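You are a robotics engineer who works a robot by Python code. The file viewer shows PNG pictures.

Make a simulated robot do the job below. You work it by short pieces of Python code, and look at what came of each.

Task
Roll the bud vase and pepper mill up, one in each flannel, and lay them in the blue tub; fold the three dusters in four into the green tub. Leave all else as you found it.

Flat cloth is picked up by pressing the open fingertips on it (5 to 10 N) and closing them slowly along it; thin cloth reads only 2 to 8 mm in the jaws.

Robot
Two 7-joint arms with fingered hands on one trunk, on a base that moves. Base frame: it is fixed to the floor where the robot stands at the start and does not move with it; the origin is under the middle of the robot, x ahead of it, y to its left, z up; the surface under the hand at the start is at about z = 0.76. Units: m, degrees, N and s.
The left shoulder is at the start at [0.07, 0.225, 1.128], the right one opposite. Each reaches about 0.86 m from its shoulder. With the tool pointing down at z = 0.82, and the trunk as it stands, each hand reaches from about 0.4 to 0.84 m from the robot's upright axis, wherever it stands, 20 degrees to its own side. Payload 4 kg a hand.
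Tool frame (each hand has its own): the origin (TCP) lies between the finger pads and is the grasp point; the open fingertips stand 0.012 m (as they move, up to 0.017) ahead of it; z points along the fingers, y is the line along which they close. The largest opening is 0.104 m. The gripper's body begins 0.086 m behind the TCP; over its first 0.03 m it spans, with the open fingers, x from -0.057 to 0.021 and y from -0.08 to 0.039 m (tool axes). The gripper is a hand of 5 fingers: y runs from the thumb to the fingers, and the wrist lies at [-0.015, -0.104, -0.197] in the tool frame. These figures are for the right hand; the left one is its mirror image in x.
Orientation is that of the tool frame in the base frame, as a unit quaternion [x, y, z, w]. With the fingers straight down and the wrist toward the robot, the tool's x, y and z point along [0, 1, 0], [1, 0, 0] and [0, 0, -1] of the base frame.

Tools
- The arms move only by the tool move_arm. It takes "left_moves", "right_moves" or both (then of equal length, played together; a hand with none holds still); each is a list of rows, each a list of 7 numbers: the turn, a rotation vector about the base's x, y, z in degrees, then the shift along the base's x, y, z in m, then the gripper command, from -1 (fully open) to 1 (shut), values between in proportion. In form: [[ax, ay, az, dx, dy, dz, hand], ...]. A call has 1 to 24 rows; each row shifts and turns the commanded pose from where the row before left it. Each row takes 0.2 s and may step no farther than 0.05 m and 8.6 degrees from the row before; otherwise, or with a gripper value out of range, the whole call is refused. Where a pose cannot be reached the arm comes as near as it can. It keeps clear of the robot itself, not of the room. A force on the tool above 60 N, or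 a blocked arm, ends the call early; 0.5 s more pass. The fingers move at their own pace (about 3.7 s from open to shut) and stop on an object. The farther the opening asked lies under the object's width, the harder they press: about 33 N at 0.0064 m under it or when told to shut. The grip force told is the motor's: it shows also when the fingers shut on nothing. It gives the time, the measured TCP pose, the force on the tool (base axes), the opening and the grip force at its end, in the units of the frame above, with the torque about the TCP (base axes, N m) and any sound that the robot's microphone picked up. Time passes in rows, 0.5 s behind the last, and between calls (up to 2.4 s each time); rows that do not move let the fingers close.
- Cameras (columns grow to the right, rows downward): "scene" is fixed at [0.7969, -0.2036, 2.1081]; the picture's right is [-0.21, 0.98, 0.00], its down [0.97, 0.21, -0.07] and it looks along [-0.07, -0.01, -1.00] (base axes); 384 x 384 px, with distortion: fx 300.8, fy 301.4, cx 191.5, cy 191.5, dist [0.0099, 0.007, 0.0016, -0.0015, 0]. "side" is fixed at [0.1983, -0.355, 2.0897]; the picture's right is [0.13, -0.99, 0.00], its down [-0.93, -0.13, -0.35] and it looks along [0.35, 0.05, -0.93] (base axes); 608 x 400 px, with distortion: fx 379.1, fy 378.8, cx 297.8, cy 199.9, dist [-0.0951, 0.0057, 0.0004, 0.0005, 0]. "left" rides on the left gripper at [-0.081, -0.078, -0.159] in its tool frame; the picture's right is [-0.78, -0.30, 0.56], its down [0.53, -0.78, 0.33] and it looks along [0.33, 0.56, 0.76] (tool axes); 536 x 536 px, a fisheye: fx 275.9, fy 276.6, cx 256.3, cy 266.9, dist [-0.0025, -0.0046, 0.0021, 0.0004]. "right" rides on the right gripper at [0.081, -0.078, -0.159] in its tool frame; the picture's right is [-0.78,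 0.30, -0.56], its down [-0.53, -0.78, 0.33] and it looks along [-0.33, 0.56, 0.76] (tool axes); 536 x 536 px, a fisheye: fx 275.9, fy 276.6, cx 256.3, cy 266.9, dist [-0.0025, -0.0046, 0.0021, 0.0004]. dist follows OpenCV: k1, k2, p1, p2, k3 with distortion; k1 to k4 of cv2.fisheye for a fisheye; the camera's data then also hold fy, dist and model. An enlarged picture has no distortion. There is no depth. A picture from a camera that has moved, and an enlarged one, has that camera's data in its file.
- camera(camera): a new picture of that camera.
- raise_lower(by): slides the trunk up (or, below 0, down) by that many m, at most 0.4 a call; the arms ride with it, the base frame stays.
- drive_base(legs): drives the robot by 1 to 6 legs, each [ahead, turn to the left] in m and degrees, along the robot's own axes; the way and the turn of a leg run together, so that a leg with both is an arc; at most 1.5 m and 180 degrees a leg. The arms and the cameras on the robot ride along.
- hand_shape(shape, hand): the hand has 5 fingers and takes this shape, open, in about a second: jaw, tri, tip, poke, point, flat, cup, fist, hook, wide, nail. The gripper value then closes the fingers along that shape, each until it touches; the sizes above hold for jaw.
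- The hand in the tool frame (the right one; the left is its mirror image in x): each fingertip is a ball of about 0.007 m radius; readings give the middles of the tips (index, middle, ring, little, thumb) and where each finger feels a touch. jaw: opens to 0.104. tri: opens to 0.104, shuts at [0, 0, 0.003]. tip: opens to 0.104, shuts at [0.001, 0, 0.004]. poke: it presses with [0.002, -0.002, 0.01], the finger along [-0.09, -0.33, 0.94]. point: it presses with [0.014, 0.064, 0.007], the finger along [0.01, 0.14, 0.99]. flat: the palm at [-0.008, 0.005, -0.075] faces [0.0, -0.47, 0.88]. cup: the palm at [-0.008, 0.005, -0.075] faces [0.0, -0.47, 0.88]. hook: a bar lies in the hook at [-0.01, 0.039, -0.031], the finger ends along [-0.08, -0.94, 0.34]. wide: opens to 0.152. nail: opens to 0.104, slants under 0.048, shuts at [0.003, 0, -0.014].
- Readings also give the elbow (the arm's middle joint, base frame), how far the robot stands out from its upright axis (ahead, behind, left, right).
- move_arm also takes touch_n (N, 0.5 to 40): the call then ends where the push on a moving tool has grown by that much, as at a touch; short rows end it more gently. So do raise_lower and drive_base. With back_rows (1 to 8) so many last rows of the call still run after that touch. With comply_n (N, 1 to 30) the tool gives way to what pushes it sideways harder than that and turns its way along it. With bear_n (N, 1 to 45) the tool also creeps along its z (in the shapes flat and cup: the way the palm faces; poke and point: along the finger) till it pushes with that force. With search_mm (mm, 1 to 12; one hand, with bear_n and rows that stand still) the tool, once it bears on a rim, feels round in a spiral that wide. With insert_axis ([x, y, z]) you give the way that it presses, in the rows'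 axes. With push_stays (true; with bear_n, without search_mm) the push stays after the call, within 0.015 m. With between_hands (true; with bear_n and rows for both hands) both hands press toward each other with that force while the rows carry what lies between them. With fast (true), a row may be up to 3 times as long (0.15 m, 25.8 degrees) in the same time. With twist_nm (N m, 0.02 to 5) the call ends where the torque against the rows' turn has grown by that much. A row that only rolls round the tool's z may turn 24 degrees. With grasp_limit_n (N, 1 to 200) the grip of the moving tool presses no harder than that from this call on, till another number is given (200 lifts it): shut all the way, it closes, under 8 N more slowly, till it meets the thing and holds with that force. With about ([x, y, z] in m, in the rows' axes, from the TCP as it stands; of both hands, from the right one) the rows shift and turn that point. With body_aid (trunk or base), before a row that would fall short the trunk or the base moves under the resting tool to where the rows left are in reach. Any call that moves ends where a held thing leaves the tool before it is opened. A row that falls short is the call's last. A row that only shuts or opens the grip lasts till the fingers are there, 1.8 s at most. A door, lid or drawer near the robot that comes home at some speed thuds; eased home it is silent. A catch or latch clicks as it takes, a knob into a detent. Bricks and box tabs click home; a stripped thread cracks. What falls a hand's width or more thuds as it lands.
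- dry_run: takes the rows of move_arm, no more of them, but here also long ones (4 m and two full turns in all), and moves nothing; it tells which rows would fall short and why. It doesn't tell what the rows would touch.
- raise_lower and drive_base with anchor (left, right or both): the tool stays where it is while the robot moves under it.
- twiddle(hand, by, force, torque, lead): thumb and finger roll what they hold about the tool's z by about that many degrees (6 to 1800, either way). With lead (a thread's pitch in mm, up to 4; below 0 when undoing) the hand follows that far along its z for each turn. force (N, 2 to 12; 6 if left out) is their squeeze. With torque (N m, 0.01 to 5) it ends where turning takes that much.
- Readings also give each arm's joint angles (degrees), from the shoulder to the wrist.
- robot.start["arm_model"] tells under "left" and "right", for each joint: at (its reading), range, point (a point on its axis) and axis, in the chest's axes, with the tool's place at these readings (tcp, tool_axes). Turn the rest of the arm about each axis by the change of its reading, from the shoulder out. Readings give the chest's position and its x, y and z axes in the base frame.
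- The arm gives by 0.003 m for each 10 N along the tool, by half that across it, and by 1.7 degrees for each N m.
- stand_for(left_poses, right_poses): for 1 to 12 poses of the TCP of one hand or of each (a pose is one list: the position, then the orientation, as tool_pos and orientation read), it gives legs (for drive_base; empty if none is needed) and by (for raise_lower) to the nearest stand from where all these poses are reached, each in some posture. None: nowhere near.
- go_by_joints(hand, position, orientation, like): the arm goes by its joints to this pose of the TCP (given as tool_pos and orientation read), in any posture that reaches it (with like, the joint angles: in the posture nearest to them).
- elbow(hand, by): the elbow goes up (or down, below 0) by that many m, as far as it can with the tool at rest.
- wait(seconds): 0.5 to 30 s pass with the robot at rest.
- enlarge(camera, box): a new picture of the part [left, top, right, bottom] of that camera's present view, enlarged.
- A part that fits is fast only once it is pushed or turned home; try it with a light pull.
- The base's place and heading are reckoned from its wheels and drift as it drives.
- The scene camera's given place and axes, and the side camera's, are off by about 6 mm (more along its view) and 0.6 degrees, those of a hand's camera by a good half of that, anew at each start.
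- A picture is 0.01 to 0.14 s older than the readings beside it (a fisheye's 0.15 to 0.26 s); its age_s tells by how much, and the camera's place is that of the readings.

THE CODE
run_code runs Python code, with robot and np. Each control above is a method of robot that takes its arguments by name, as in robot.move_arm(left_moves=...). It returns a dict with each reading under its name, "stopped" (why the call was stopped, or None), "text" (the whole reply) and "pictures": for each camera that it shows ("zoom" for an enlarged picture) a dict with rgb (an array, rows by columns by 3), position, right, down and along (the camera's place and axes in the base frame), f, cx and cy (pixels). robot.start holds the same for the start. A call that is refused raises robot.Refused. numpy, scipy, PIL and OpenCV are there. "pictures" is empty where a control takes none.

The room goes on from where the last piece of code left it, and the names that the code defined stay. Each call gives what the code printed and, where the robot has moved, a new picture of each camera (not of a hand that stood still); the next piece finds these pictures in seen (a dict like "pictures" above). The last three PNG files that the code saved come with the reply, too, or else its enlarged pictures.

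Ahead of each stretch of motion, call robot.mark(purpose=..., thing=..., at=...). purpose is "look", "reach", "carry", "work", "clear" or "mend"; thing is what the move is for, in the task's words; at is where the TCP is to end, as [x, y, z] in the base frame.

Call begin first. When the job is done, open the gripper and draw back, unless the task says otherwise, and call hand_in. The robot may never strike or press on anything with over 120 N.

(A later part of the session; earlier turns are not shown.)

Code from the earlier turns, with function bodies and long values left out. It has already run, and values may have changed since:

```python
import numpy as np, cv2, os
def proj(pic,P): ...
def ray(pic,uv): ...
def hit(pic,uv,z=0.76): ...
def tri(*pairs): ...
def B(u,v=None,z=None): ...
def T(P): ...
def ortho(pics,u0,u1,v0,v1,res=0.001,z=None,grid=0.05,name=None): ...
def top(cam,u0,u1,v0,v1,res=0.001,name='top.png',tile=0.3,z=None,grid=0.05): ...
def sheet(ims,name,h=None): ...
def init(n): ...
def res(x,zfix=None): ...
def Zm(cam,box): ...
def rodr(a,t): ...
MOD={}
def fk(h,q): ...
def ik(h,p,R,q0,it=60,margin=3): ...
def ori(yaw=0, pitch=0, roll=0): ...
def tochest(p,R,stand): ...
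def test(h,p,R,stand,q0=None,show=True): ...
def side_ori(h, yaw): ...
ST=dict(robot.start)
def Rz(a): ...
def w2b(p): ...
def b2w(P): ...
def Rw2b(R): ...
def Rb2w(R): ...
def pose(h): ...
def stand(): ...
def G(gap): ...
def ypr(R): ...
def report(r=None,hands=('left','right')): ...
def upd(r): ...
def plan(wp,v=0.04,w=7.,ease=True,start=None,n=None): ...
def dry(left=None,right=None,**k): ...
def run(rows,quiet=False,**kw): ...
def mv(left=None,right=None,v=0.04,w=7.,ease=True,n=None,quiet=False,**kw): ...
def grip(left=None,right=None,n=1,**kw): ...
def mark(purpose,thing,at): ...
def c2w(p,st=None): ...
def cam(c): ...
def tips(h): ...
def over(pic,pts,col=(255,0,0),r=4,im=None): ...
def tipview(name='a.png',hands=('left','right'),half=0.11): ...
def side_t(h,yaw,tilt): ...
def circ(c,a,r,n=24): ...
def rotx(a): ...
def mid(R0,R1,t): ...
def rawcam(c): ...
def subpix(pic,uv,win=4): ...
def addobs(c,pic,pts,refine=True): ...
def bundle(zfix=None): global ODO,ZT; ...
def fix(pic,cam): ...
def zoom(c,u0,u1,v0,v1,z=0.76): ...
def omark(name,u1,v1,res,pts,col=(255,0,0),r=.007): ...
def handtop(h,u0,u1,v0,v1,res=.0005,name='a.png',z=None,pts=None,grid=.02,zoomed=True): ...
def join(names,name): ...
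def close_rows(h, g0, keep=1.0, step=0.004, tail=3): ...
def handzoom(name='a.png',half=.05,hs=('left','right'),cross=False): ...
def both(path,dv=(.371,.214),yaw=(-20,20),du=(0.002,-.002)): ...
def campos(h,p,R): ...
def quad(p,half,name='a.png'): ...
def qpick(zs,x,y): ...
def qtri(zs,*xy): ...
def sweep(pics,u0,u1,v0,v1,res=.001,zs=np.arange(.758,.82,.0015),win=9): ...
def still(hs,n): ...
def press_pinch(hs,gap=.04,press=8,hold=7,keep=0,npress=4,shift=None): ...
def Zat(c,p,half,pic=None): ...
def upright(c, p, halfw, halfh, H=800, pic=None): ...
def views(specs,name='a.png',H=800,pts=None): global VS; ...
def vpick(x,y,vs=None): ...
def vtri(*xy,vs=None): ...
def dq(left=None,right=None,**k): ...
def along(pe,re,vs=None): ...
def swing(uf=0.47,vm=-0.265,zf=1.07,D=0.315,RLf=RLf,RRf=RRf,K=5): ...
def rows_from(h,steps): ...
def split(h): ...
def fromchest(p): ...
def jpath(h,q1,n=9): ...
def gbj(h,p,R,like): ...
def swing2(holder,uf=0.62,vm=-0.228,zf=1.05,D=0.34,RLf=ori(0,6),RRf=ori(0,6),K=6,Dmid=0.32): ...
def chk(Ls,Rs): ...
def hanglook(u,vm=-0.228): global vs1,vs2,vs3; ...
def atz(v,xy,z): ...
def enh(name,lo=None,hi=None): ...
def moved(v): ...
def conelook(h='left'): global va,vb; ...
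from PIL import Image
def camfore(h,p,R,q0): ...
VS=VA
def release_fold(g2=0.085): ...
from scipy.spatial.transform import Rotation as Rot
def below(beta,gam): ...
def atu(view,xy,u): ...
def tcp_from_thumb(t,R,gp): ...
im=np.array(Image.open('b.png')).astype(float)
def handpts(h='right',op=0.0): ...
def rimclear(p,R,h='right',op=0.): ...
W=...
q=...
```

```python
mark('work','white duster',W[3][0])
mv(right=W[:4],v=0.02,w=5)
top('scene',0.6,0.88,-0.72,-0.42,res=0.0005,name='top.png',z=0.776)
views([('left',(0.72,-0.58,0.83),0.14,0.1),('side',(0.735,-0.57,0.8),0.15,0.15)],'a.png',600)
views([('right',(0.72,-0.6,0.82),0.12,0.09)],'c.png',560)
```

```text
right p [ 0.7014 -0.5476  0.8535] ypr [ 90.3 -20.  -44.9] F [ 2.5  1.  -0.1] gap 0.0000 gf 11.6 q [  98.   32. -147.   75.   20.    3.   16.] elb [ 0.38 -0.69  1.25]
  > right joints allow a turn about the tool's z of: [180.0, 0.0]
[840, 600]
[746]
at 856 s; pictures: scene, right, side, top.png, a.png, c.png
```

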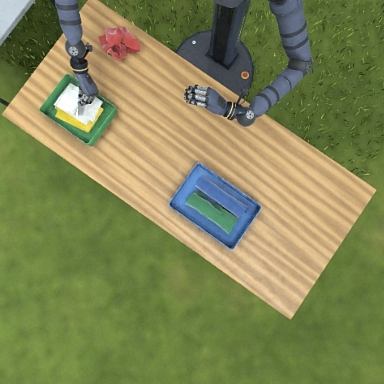

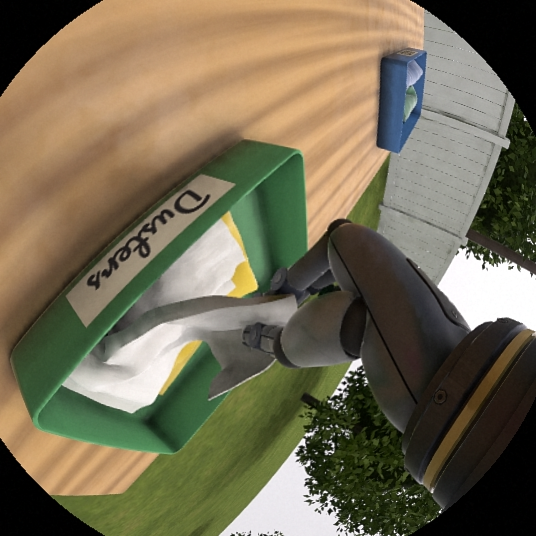

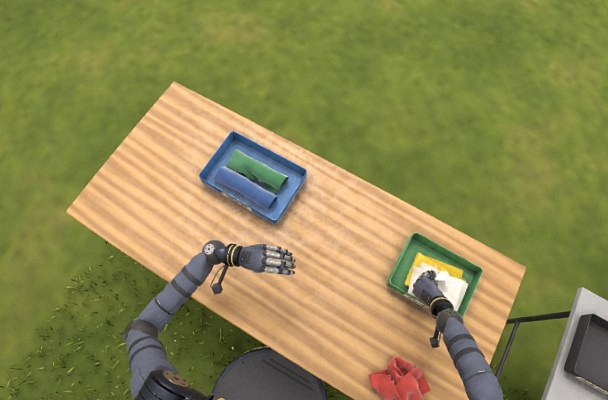

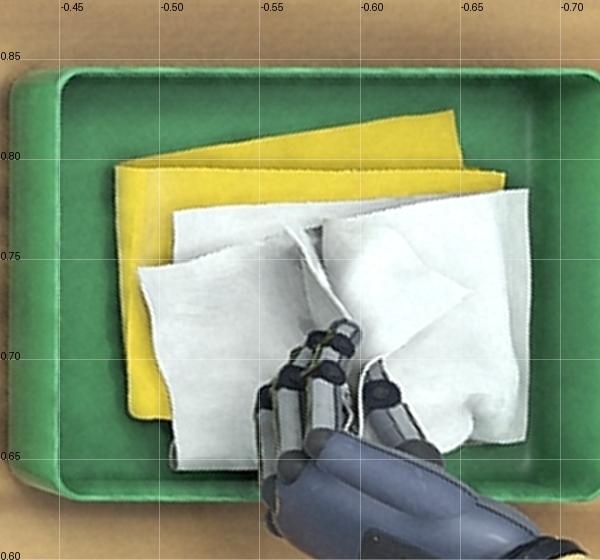

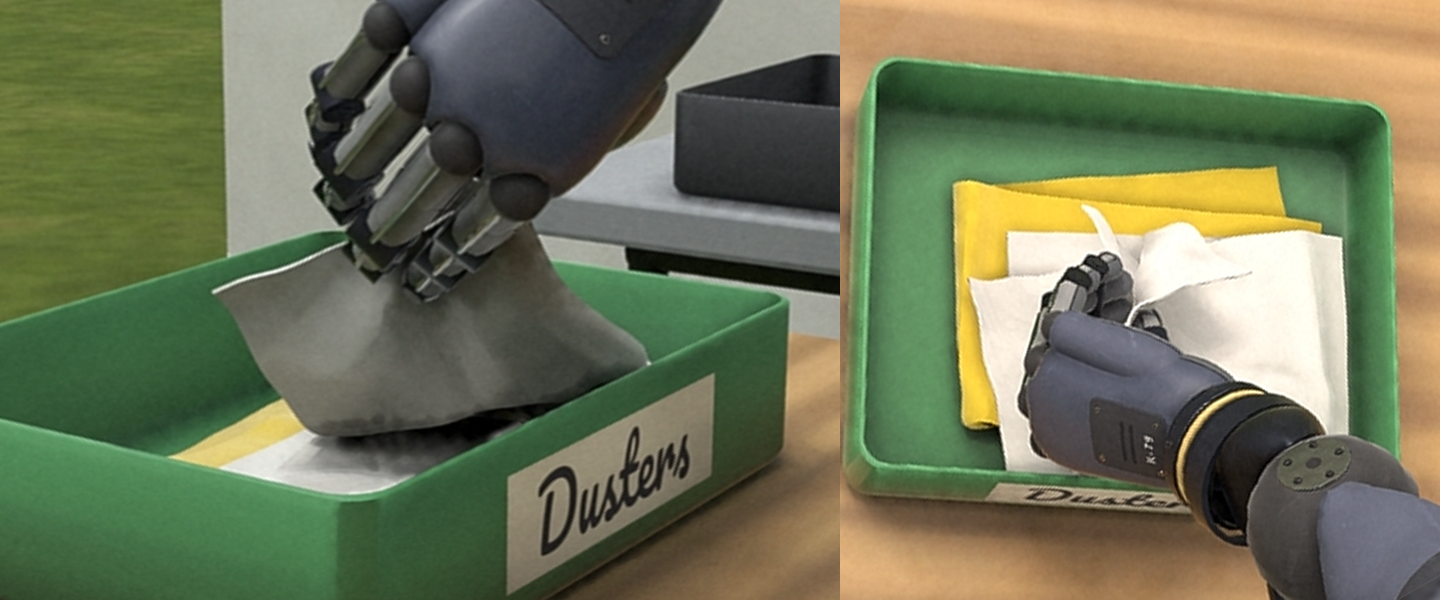

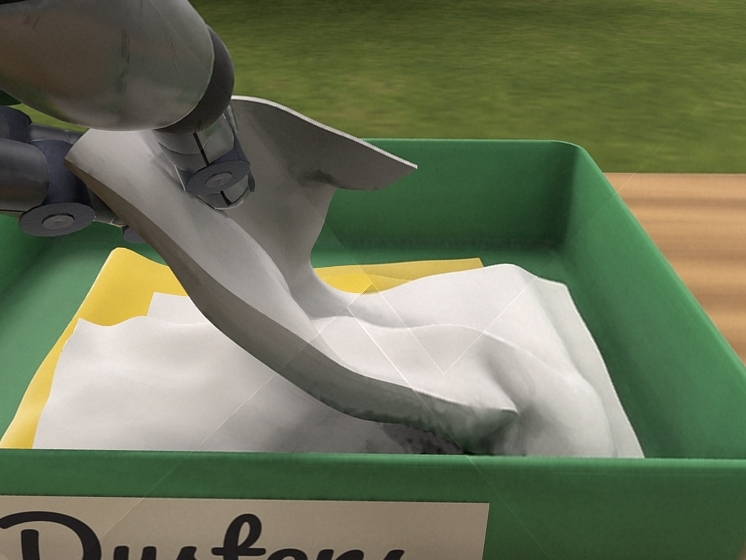

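```python
q=np.array(ST['right_joint angles'])
for yaw,pit,rol,pp in ((105,-30,-42,(0.701,-0.516,0.83)),(110,-35,-42,(0.701,-0.514,0.83)),(115,-35,-40,(0.701,-0.514,0.828)),(100,-25,-42,(0.701,-0.516,0.83))):
    RR=ori(yaw,pit,rol); print(yaw,pit,camfore('right',pp,RR,q),rimclear(pp,RR),rimclear(pp,RR,op=0.03)[0]); dq(right=[(pp,RR,None)])
```

```text
105 -30 (0.106, array([  92.,   30., -137.,   71.,  -60.,   13.,   76.]), 0.0) (np.float64(0.001), np.float64(0.804), array([ 0.549, -0.593,  0.924])) 0.001
4 rows: every row is in reach
110 -35 (0.106, array([  91.,   30., -135.,   71.,  -71.,   15.,   80.]), 0.0) (np.float64(0.002), np.float64(0.804), array([ 0.554, -0.597,  0.927])) 0.001
5 rows: every row is in reach
115 -35 (0.106, array([  80.,   36., -113.,   69.,  -83.,   28.,   74.]), 0.0) (np.float64(0.001), np.float64(0.802), array([ 0.562, -0.605,  0.93 ])) 0.0
6 rows: every row is in reach
100 -25 (0.106, array([  92.,   29., -140.,   70.,  -42.,    9.,   67.]), 0.0) (np.float64(0.006), np.float64(0.805), array([ 0.545, -0.588,  0.921])) 0.003
2 rows: every row is in reach
at 856 s; pictures: scene, side
```

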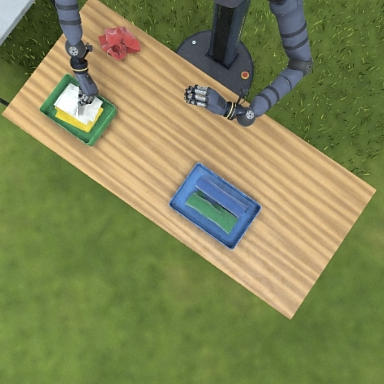

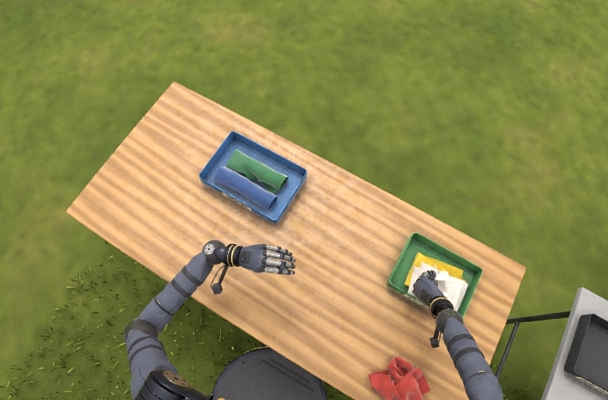

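```python
pp=(0.706,-0.515,0.837); RR=ori(108,-30,-42); print(rimclear(pp,RR),rimclear(pp,RR,op=0.03))
mark('work','white duster',pp)
mv(right=[(pp,RR,None)],v=0.012,w=5)
top('scene',0.6,0.88,-0.72,-0.42,res=0.0005,name='top.png',z=0.776)
views([('left',(0.72,-0.56,0.83),0.14,0.1),('side',(0.735,-0.57,0.8),0.15,0.15)],'a.png',600)
views([('right',(0.72,-0.57,0.82),0.12,0.09)],'c.png',560)
```

```text
(np.float64(0.007), np.float64(0.811), array([ 0.559, -0.6  ,  0.931])) (np.float64(0.003), np.float64(0.804), array([ 0.559, -0.6  ,  0.931]))
right p [ 0.7061 -0.5152  0.8365] ypr [107.7 -30.  -42. ] F [ 2.6  0.8 -0.4] gap 0.0000 gf 11.5 q [  96.   25. -147.   69.  -16.   11.   38.] elb [ 0.39 -0.65  1.24]
  > right joints allow a turn about the tool's z of: [150.0, -190.0]
[840, 600]
[746]
at 858 s; pictures: scene, right, side, top.png, a.png, c.png
```

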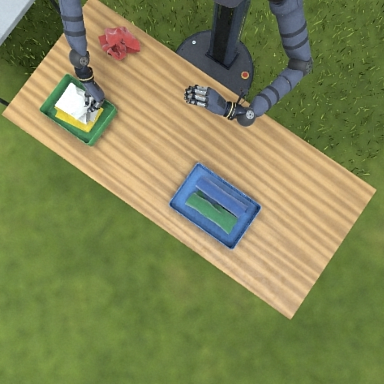

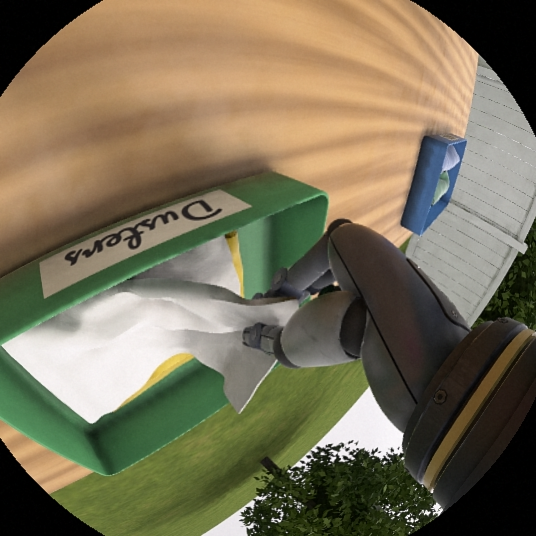

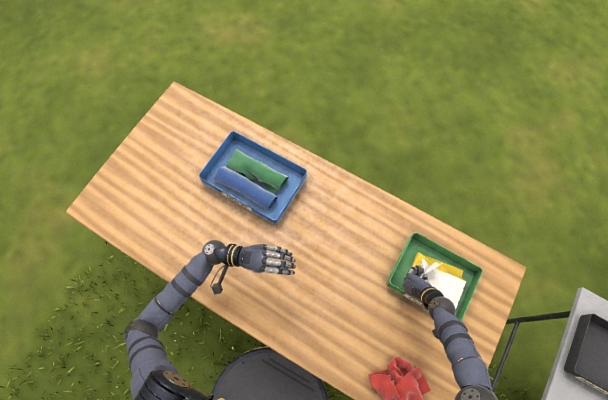

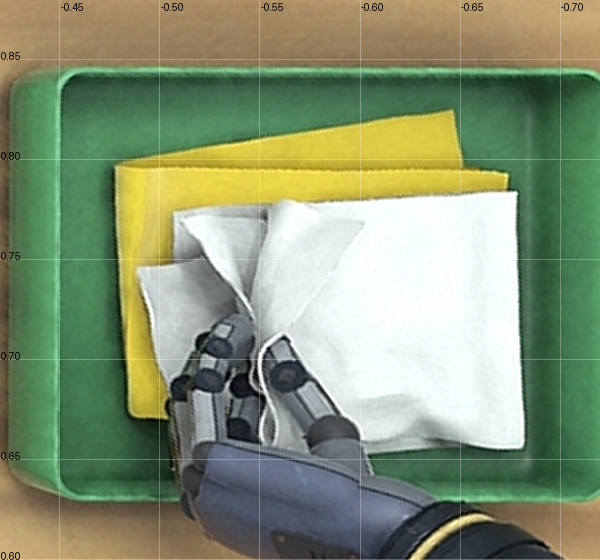

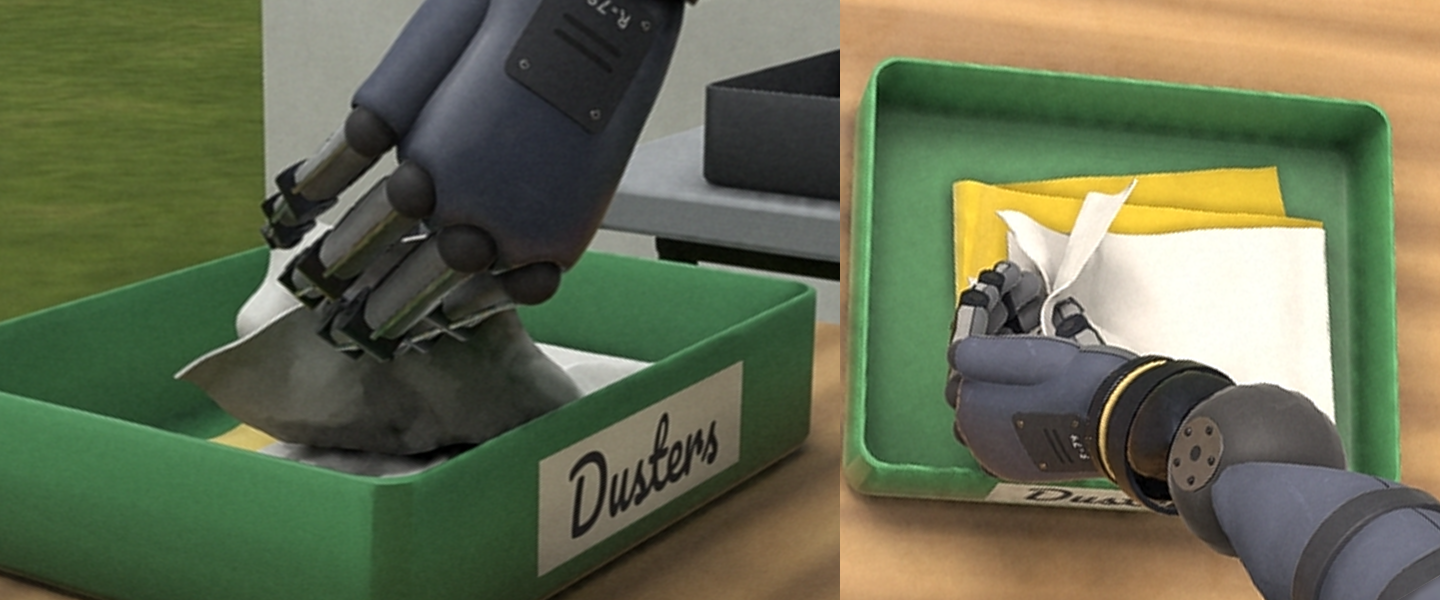

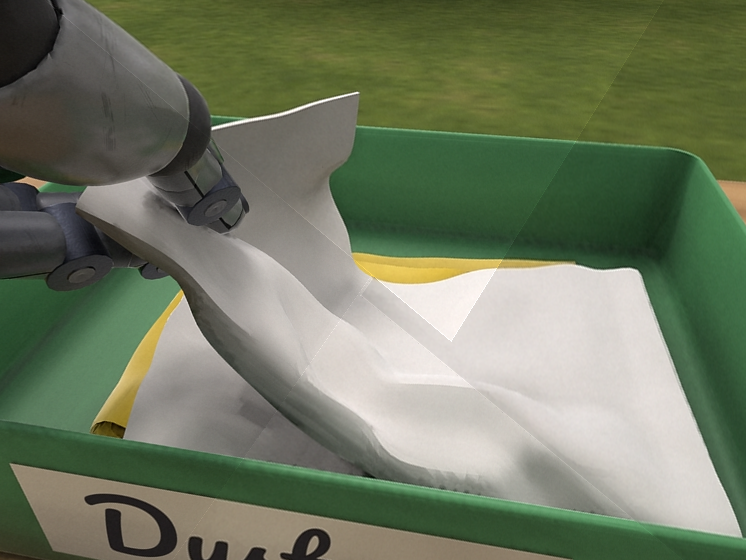

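```python
p,R=pose('right')
g=G(0.026)
W=[((0.709,-0.508,0.841),R,g),((0.716,-0.490,0.847),ori(106,-24,-40),g),((0.718,-0.462,0.868),ori(102,-15,-38),g),((0.70,-0.45,0.93),ori(95,-5,-35),g)]
for pp,RR,_ in W: print(rimclear(pp,RR,op=0.026))
if dq(right=W):
    mark('clear','white duster',W[-1][0])
    rows=plan({'right':W},v=0.012,w=4)
    rows['right']=np.vstack([[0,0,0,0,0,0.001,g],[0,0,0,0,0,0.001,g],rows['right']])
    print(len(rows['right']))
    run(rows)
    top('scene',0.6,0.88,-0.72,-0.42,res=0.0005,name='top.png',z=0.78)
    views([('right',(0.72,-0.57,0.79),0.14,0.1),('side',(0.735,-0.57,0.8),0.15,0.15)],'a.png',600)
```

```text
(np.float64(0.008), np.float64(0.809), array([ 0.561, -0.593,  0.935]))
(np.float64(0.017), np.float64(0.817), array([ 0.57 , -0.577,  0.942]))
(np.float64(0.014), np.float64(0.841), array([ 0.571, -0.55 ,  0.961]))
(np.float64(0.079), np.float64(0.908), array([ 0.549, -0.534,  1.02 ]))
7 rows: every row is in reach
15
right p [ 0.6991 -0.4503  0.9309] ypr [ 95.2  -5.5 -34.7] F [ 1.5  1.7 -1.6] gap 0.0264 gf 0.0 q [ 102.   30. -136.   74.  -16.   20.   64.] elb [ 0.38 -0.68  1.27]
  > right joints allow a turn about the tool's z of: [260.0, -240.0]
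[840, 600]
at 861 s; pictures: scene, right, side, top.png, a.png
```

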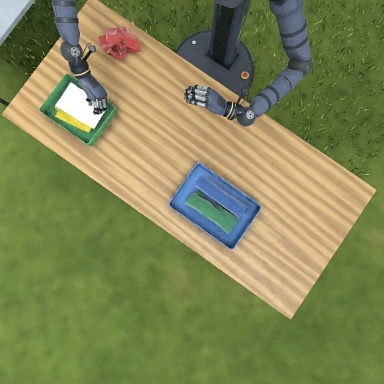

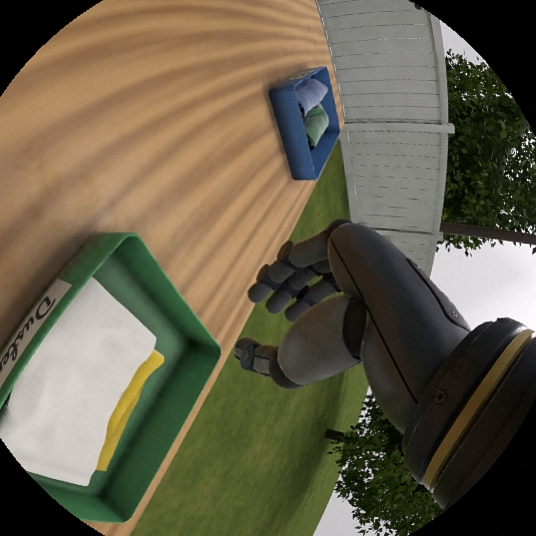

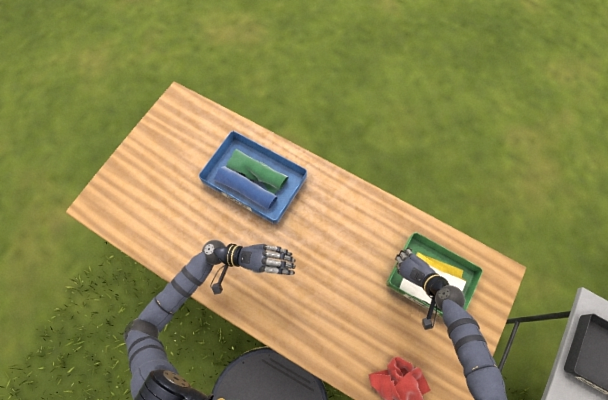

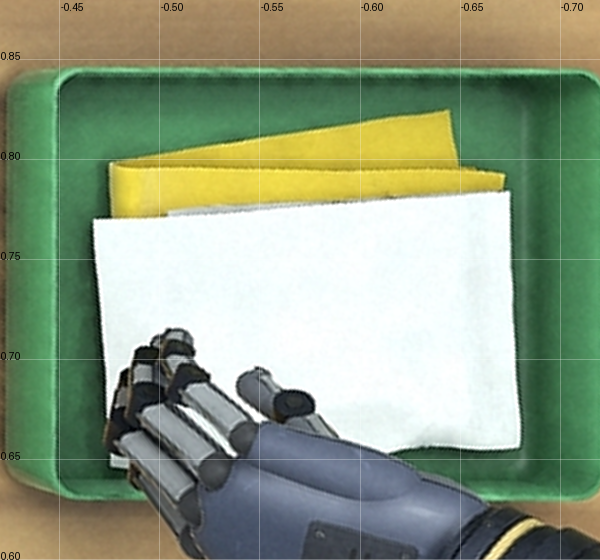

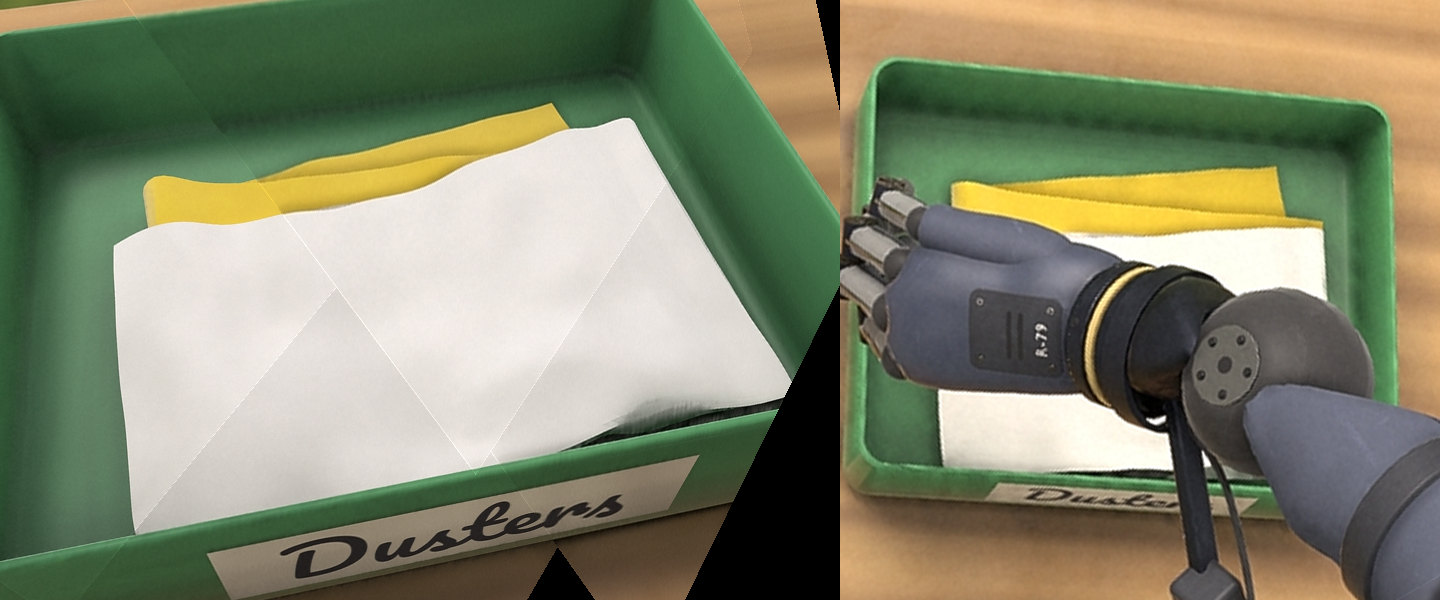

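```python
c=(0.375,-0.61,0.785)
views([('scene',c,0.125,0.105),('side',c,0.125,0.105)],'a.png',680)
VA=list(VS)
im=np.array(Image.open('a.png')).astype(float)
Image.fromarray(np.clip(((im[...,0]*0.6+im[...,1]*0.4)-40)*255/130,0,255).astype(np.uint8)).save('b.png')
views([('left',c,0.125,0.07)],'c.png',600)
VC=list(VS)
```

```text
[809, 809]
[1071]
at 861 s; pictures: a.png, b.png, c.png
```

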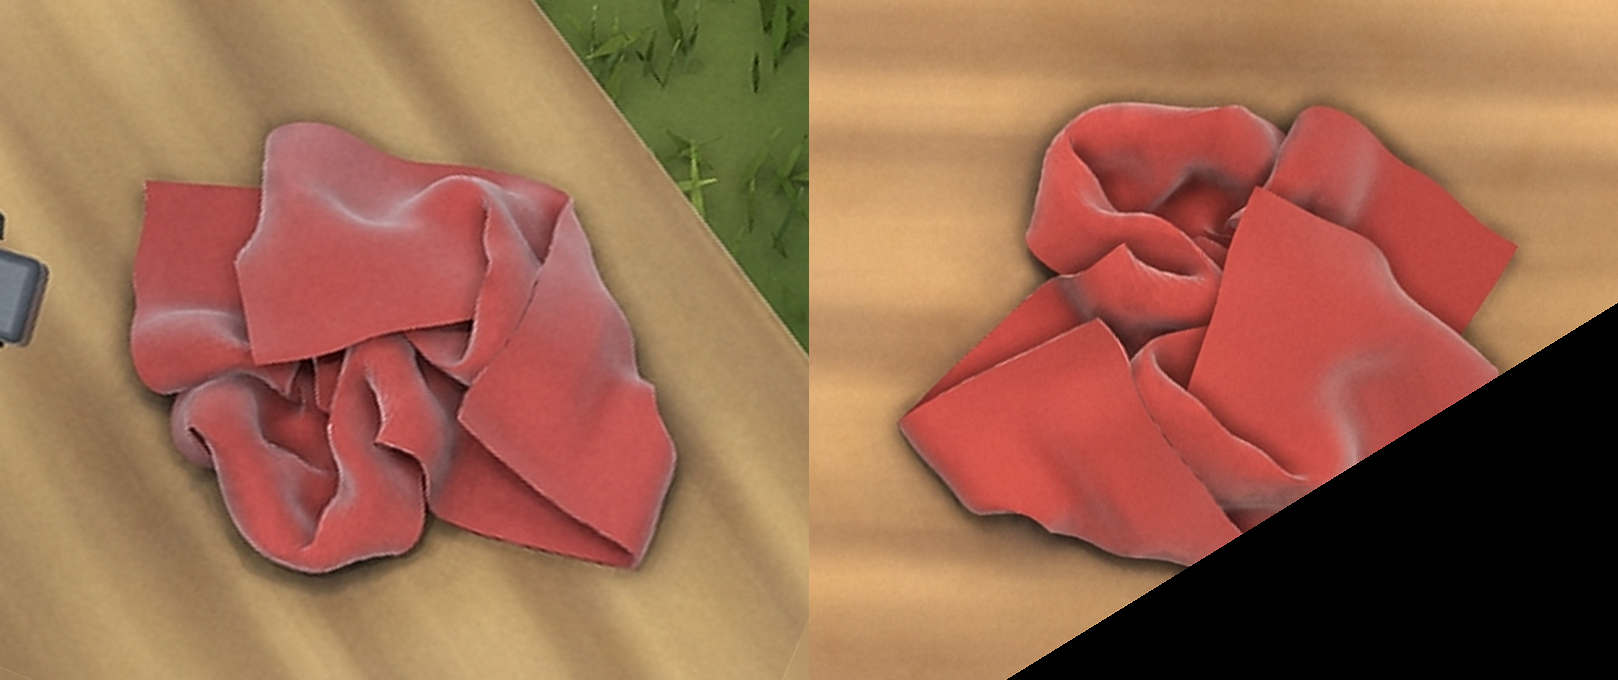

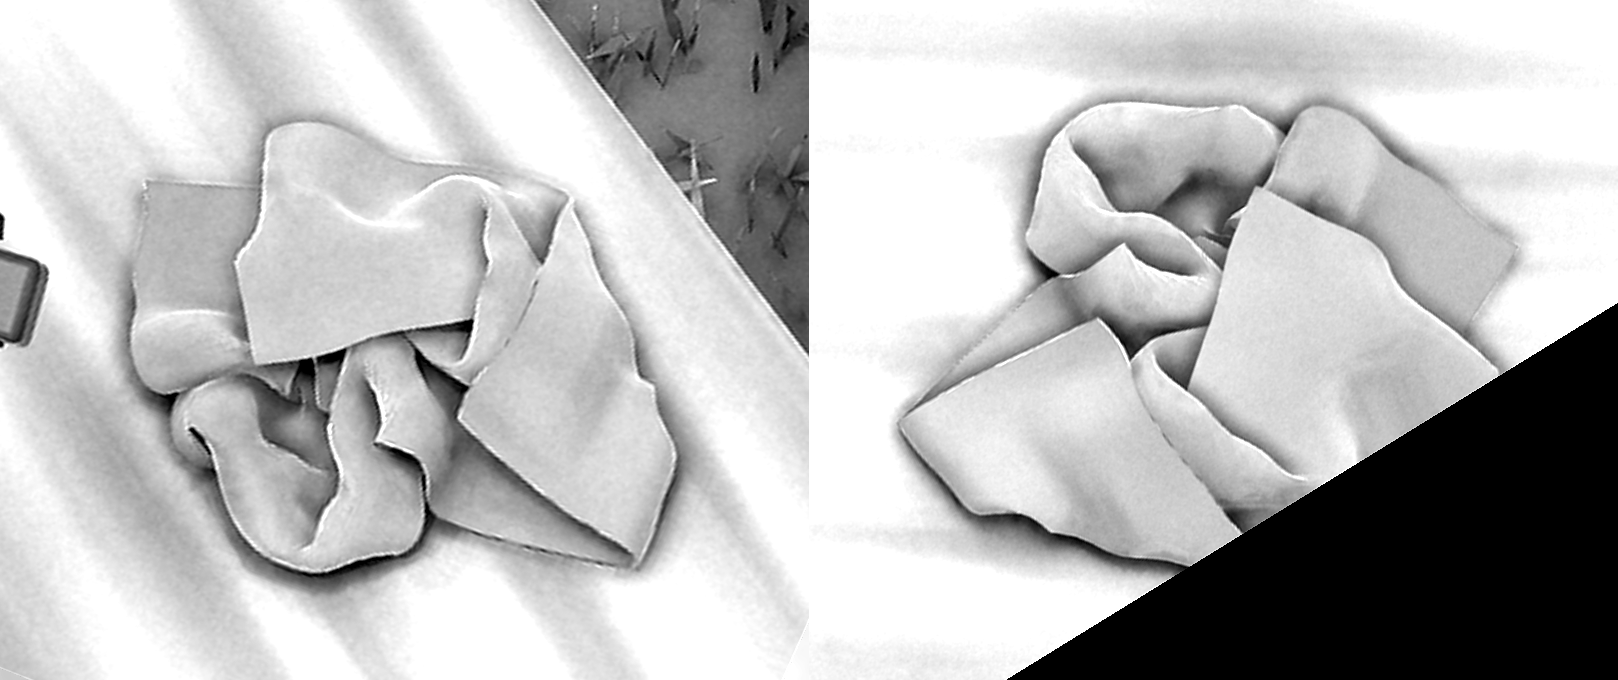

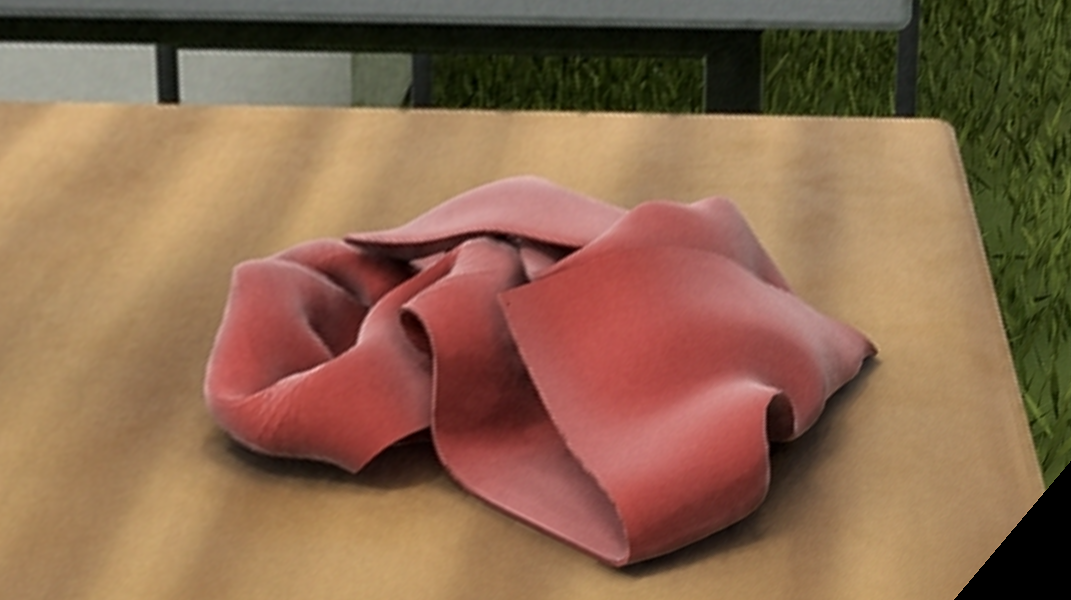

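```python
def tri3(s=None,d=None,l=None):
    pk=[]
    if s: pk.append(vpick(*s,vs=VA))
    if d: pk.append(vpick(*d,vs=VA))
    if l: pk.append(vpick(*l,vs=VC))
    P,e=tri(*pk); return T(P).round(4),np.round(e,4)
print('A',tri3((253,363),(1257,186),(345,238)))
print('A kink e2',tri3((235,262),(1378,242),(528,178)))
print('A e1 end',tri3((472,320),(1188,388),(575,247)))
print('B',tri3((459,418),(1100,319),(500,295)))
print('B short fold',tri3((637,567),(900,425),(625,565)))
print('peak',tri3((376,442),(1125,244),(405,305)))
print('ring',tri3((192,425),(1230,108),(235,268)))
print('C',tri3((146,181),(1517,245)))
print('ridge',tri3((475,365),(1140,360)))
print('ring in',tri3((340,485),(1110,208),(355,345)))
print('B long edge')
VX=[VC[0],VA[0]]; w=VC[0]['rgb'].shape[1]
along([(540,277),(580,250),(620,222)],[(459+w,418),(470+w,388),(510+w,330),(540+w,265),(570+w,200)],vs=VX)
print('B short edge')
along([(520,350),(550,420),(590,480)],[(459+w,418),(540+w,490),(620+w,548),(637+w,567)],vs=VX)
print('A e1 edge')
along([(390,246),(440,241),(490,235)],[(253+w,363),(340+w,349),(400+w,333),(472+w,320)],vs=VX)
```

```text
A (array([ 0.4217, -0.6213,  0.795 ]), array([0.0005, 0.0003, 0.0007]))
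A kink e2 (array([ 0.3977, -0.6607,  0.7945]), array([0.0103, 0.0077, 0.0175]))
A e1 end (array([ 0.3613, -0.5959,  0.8034]), array([0.0018, 0.0022, 0.0036]))
B (array([ 0.38  , -0.5699,  0.7999]), array([0.0007, 0.0005, 0.0005]))
B short fold (array([ 0.349 , -0.516 ,  0.7616]), array([0.0005, 0.0006, 0.0005]))
peak (array([ 0.403 , -0.5794,  0.7932]), array([0.0013, 0.0007, 0.0014]))
ring (array([ 0.4468, -0.6147,  0.789 ]), array([0.0007, 0.0005, 0.0005]))
C (array([ 0.4072, -0.717 ,  0.7622]), array([0.0003, 0.0003]))
ridge (array([ 0.3675, -0.5817,  0.8029]), array([0.0005, 0.0005]))
ring in (array([ 0.4153, -0.5776,  0.7832]), array([0.0029, 0.0001, 0.0028]))
B long edge
(540, 277) [ 0.371  -0.5761  0.8026] [0.0003 0.0003]
(580, 250) [ 0.3628 -0.5786  0.808 ] [0.0001 0.0001]
(620, 222) [ 0.3538 -0.5818  0.8138] [0.0003 0.0003]
B short edge
(520, 350) [ 0.3742 -0.5575  0.7922] [0. 0.]
(550, 420) [ 0.3667 -0.5439  0.7818] [0.0001 0.0001]
(590, 480) [ 0.3565 -0.5136  0.7814] [0. 0.]
A e1 edge
(390, 246) [ 0.4102 -0.6172  0.7946] [0.0004 0.0004]
(440, 241) [ 0.3968 -0.6088  0.7993] [0.0002 0.0002]
(490, 235) [ 0.3853 -0.6046  0.8022] [0.0003 0.0003]
at 861 s; pictures: none, as the robot has not moved
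```

```python
c=(0.40,-0.60,0.79)
views([('left',c,0.06,0.03)],'c.png',700)
views([('scene',c,0.06,0.06),('side',c,0.06,0.06)],'a.png',700)
qr=np.array(ST['right_joint angles']); ql=np.array(ST['left_joint angles'])
for o in ((110,42,35),(100,40,25),(120,40,15),(125,45,0),(135,40,0),(90,40,35)):
    print('R',o,camfore('right',(0.36,-0.56,0.80),ori(*o),qr), camfore('right',(0.36,-0.56,0.80),ori(*o),[30,40,-50,90,0,60,0]))
for o in ((-100,45,0),(-114,45,0),(-125,45,0),(-100,38,0),(-140,45,0)):
    print('L',o,camfore('left',(0.40,-0.635,0.805),ori(*o),ql))
print(MOD['right']['rng'])
```

```text
[1400]
[700, 700]
R (110, 42, 35) (0.048, array([  54.,   35., -103.,   40.,  -27.,  112.,   62.]), 0.011) (0.048, array([  54.,   35., -102.,   40.,  -27.,  112.,   63.]), 0.012)
R (100, 40, 25) (0.057, array([ 49.,  50., -93.,  58., -25.,  95.,  64.]), 0.0) (0.053, array([ 46.,  50., -86.,  58., -28.,  96.,  66.]), 0.0)
R (120, 40, 15) (0.063, array([ 54.,  46., -97.,  57., -31., 101.,  55.]), 0.0) (0.062, array([ 52.,  46., -93.,  57., -33., 101.,  57.]), 0.0)
R (125, 45, 0) (0.079, array([ 50.,  49., -94.,  58., -26., 100.,  44.]), 0.0) (0.076, array([ 47.,  49., -89.,  58., -29., 101.,  46.]), 0.0)
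R (135, 40, 0) (0.08, array([ 55.,  46., -98.,  59., -33., 101.,  44.]), 0.0) (0.077, array([ 53.,  47., -94.,  59., -35., 101.,  45.]), 0.0)
R (90, 40, 35) (0.048, array([ 47.,  48., -92.,  54., -21.,  97.,  70.]), 0.0) (0.046, array([ 44.,  48., -86.,  54., -25.,  98.,  72.]), 0.0)
L (-100, 45, 0) (0.097, array([  36.,  -20.,  -57.,   32.,  115.,  -51., -108.]), 0.038)
L (-114, 45, 0) (0.08, array([  49.,  -20.,  -48.,    5.,  113.,  -71., -122.]), 0.224)
L (-125, 45, 0) (0.075, array([  49.,  -20.,  -55.,    5.,  115.,  -78., -118.]), 0.242)
L (-100, 38, 0) (0.1, array([ 37., -20., -62.,  39., 108., -46., -96.]), 0.003)
L (-140, 45, 0) (0.058, array([  47.,  -15.,  -62.,   22.,  114.,  -84., -109.]), 0.24)
[[ -66.  170.]
 [ -23.  147.]
 [-147.  147.]
 [   2.  144.]
 [-164.  164.]
 [-115.  115.]
 [-172.  172.]]
at 861 s; pictures: c.png, a.png
```

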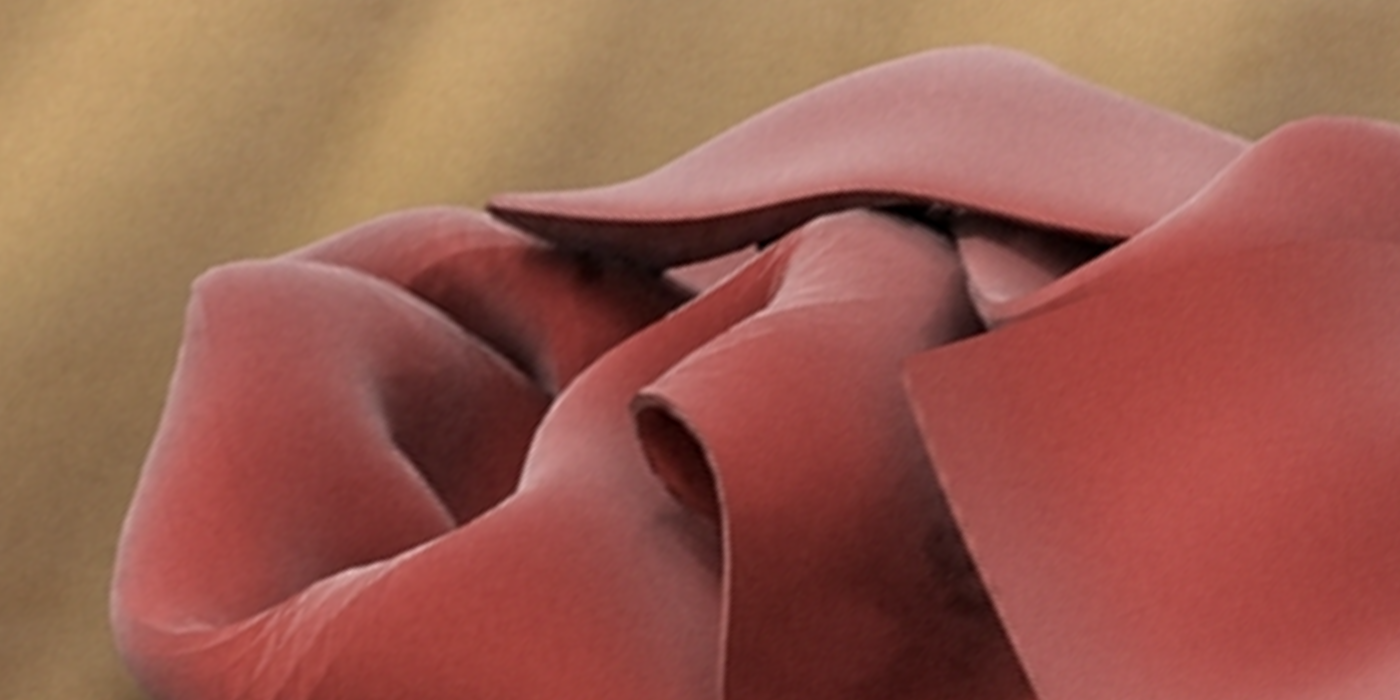

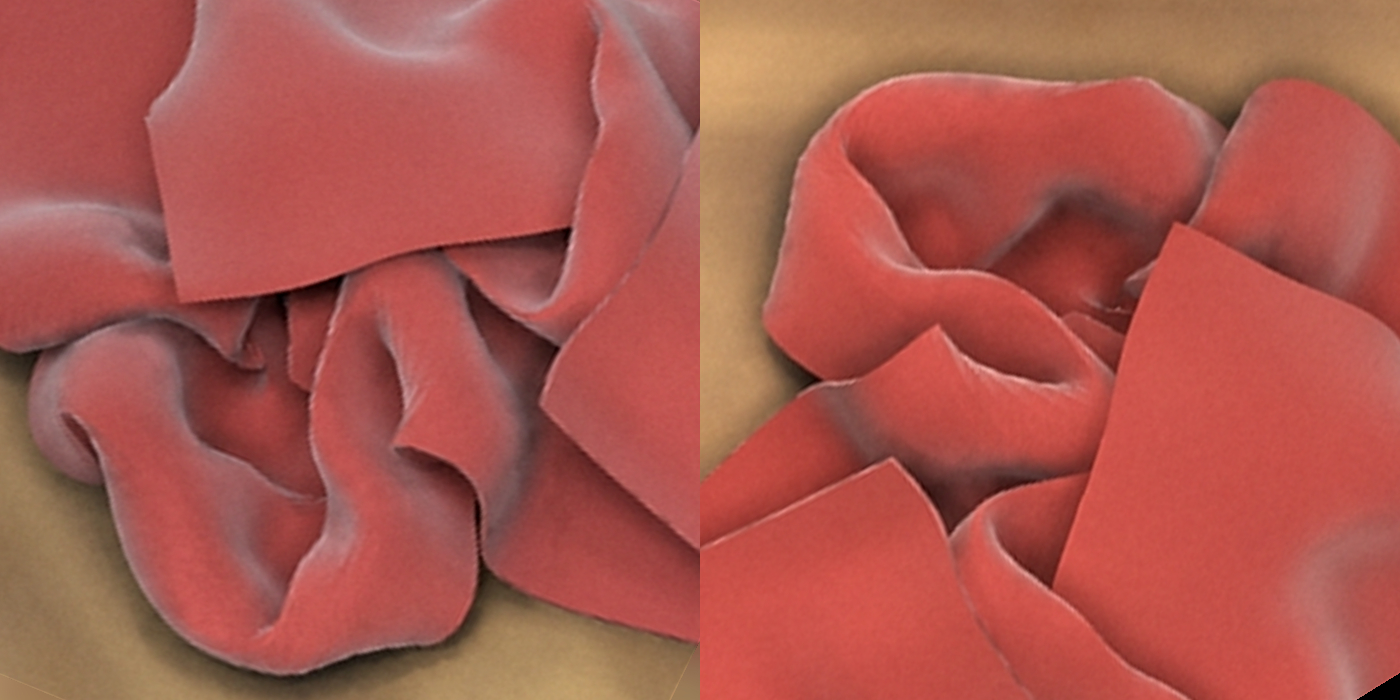

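```python
Bc=np.array([0.380,-0.5699,0.7999]); el=np.array([-0.82,-0.38,0.44]); es=np.array([-0.42,0.74,-0.52]); el/=np.linalg.norm(el); es/=np.linalg.norm(es); n=np.cross(es,el); n/=np.linalg.norm(n)
for o in ((135,43,0),(145,43,0),(155,43,0),(145,43,10),(150,40,-10),(160,45,0)):
    R=ori(*o); ax=np.cross(n,R[:,1]); Q=Rot.from_rotvec(ax/np.linalg.norm(ax)*np.arccos(n@R[:,1])).as_matrix()
    s=R.T@Q@es; l=R.T@Q@el
    print(o,'tilt',round(np.degrees(np.arccos(n@R[:,1]))),'short',s.round(2),'long',l.round(2),camfore('right',tcp_from_thumb((0.362,-0.565,0.789),R,0.024),R,qr))
Rg=ori(148,43,0); g=G(0.026)
t1=np.array([0.398,-0.556,0.83]); t2=np.array([0.389,-0.554,0.782]); t3=np.array([0.362,-0.564,0.788])
p,R=pose('right')
W=[((0.55,-0.47,0.93),mid(R,Rg,0.5),g),((0.42,-0.52,0.895),mid(R,Rg,0.92),g),(tcp_from_thumb(t1,Rg,0.026),Rg,g),(tcp_from_thumb(t2,Rg,0.026),Rg,g),(tcp_from_thumb(t3,Rg,0.026),Rg,g)]
q=qr
for pp,RR,_ in W:
    c=camfore('right',pp,RR,q); q=c[1]; print(np.round(pp,3),c,rimclear(pp,RR,op=0.026))
dq(right=W)
```

```text
(135, 43, 0) tilt 39 short [-0.15 -0.    0.99] long [ 1.   -0.   -0.01] (0.078, array([ 54.,  46., -98.,  59., -31., 102.,  43.]), 0.0)
(145, 43, 0) tilt 45 short [-0.3   0.    0.96] long [0.99 0.   0.13] (0.079, array([  58.,   41., -103.,   56.,  -34.,  108.,   40.]), 0.0)
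(155, 43, 0) tilt 51 short [-0.44 -0.    0.9 ] long [ 0.96 -0.    0.28] (0.084, array([  61.,   36., -108.,   53.,  -38.,  112.,   36.]), 0.0)
(145, 43, 10) tilt 45 short [-0.46  0.    0.89] long [0.95 0.   0.3 ] (0.075, array([  60.,   35., -107.,   51.,  -36.,  112.,   44.]), 0.0)
(150, 40, -10) tilt 50 short [-0.18  0.    0.98] long [1.   0.   0.02] (0.087, array([  57.,   46., -101.,   61.,  -35.,  103.,   34.]), 0.0)
(160, 45, 0) tilt 52 short [-0.52  0.    0.86] long [ 0.93 -0.    0.37] (0.089, array([  64.,   31., -119.,   49.,  -33.,  112.,   30.]), 0.023)
[ 0.55 -0.47  0.93] (0.076, array([ 77.,  44., -92.,  69., -40.,  76.,  68.]), 0.0) (np.float64(0.104), np.float64(0.91), array([ 0.517, -0.625,  1.043]))
[ 0.42  -0.52   0.895] (0.063, array([  69.,   41., -100.,   61.,  -31.,  107.,   53.]), 0.0) (np.float64(0.124), np.float64(0.87), array([ 0.499, -0.681,  0.97 ]))
[ 0.387 -0.549  0.846] (0.078, array([  65.,   38., -106.,   53.,  -31.,  112.,   42.]), 0.004) (np.float64(0.069), np.float64(0.821), array([ 0.484, -0.706,  0.909]))
[ 0.378 -0.547  0.798] (0.082, array([  59.,   33., -107.,   44.,  -33.,  112.,   36.]), 0.008) (np.float64(0.031), np.float64(0.773), array([ 0.475, -0.704,  0.861]))
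[ 0.351 -0.557  0.804] (0.079, array([  58.,   40., -104.,   55.,  -36.,  109.,   39.]), 0.0) (np.float64(0.058), np.float64(0.779), array([ 0.448, -0.714,  0.867]))
17 rows: every row is in reach
at 861 s; pictures: scene, side
```

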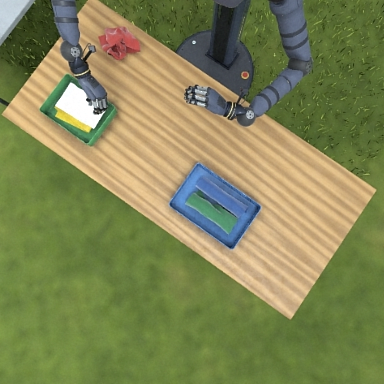

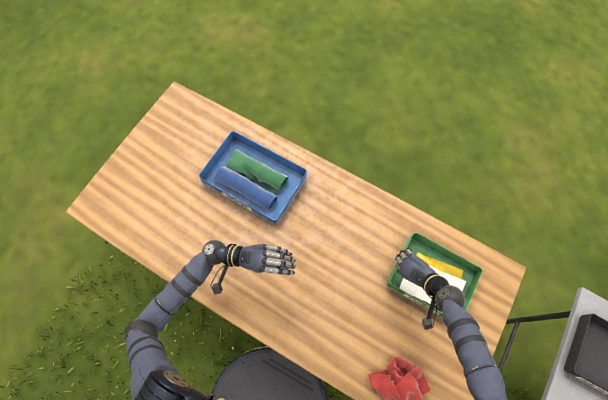

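```python
Rg=ori(148,41,-8); g=G(0.026)
t1=np.array([0.396,-0.555,0.822])
p,R=pose('right')
W=[((0.55,-0.48,0.925),mid(R,Rg,0.5),g),((0.42,-0.53,0.885),mid(R,Rg,0.92),g),(tcp_from_thumb(t1,Rg,0.026),Rg,g)]
W2=[(tcp_from_thumb(t2,Rg,0.026),Rg,g),(tcp_from_thumb(t3,Rg,0.026),Rg,g)]
q=qr
for pp,RR,_ in W+W2:
    c=camfore('right',pp,RR,q); q=c[1]; print(np.round(pp,3),c,rimclear(pp,RR,op=0.026))
if dq(right=W+W2):
    mark('reach','red duster',W[-1][0])
    mv(right=W,v=0.035,w=7)
    print(tips('right'))
    c=(0.38,-0.57,0.80)
    views([('right',c,0.06,0.05),('left',c,0.06,0.05)],'a.png',650,pts=[Bc,t2,t3])
    VA=list(VS)
```

```text
[ 0.55  -0.48   0.925] (0.08, array([ 75.,  47., -91.,  72., -40.,  72.,  65.]), 0.0) (np.float64(0.101), np.float64(0.904), array([ 0.506, -0.638,  1.03 ]))
[ 0.42  -0.53   0.885] (0.073, array([ 66.,  46., -96.,  64., -32., 103.,  49.]), 0.0) (np.float64(0.127), np.float64(0.859), array([ 0.479, -0.702,  0.955]))
[ 0.384 -0.548  0.838] (0.08, array([  61.,   43., -100.,   58.,  -32.,  107.,   40.]), 0.0) (np.float64(0.078), np.float64(0.81), array([ 0.461, -0.717,  0.897]))
[ 0.377 -0.547  0.798] (0.085, array([  57.,   39., -100.,   51.,  -34.,  107.,   35.]), 0.0) (np.float64(0.05), np.float64(0.77), array([ 0.454, -0.716,  0.857]))
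[ 0.35  -0.557  0.804] (0.087, array([ 56.,  45., -99.,  60., -35., 104.,  37.]), 0.0) (np.float64(0.076), np.float64(0.776), array([ 0.427, -0.726,  0.863]))
16 rows: every row is in reach
right p [ 0.3849 -0.5479  0.8386] ypr [147.6  41.4  -8.1] F [0.  0.2 0.5] gap 0.0264 gf 0.1 q [  72.   40. -123.   58.  -18.  103.   32.] elb [ 0.34 -0.72  1.13]
  > right joints allow a turn about the tool's z of: [120.0, -220.0]
[[ 0.3669 -0.5428  0.848 ]
 [ 0.3768 -0.5287  0.8501]
 [ 0.3883 -0.5184  0.8548]
 [ 0.4022 -0.5113  0.8665]
 [ 0.3975 -0.5552  0.822 ]]
[780, 779]
at 865 s; pictures: scene, right, side, a.png
```

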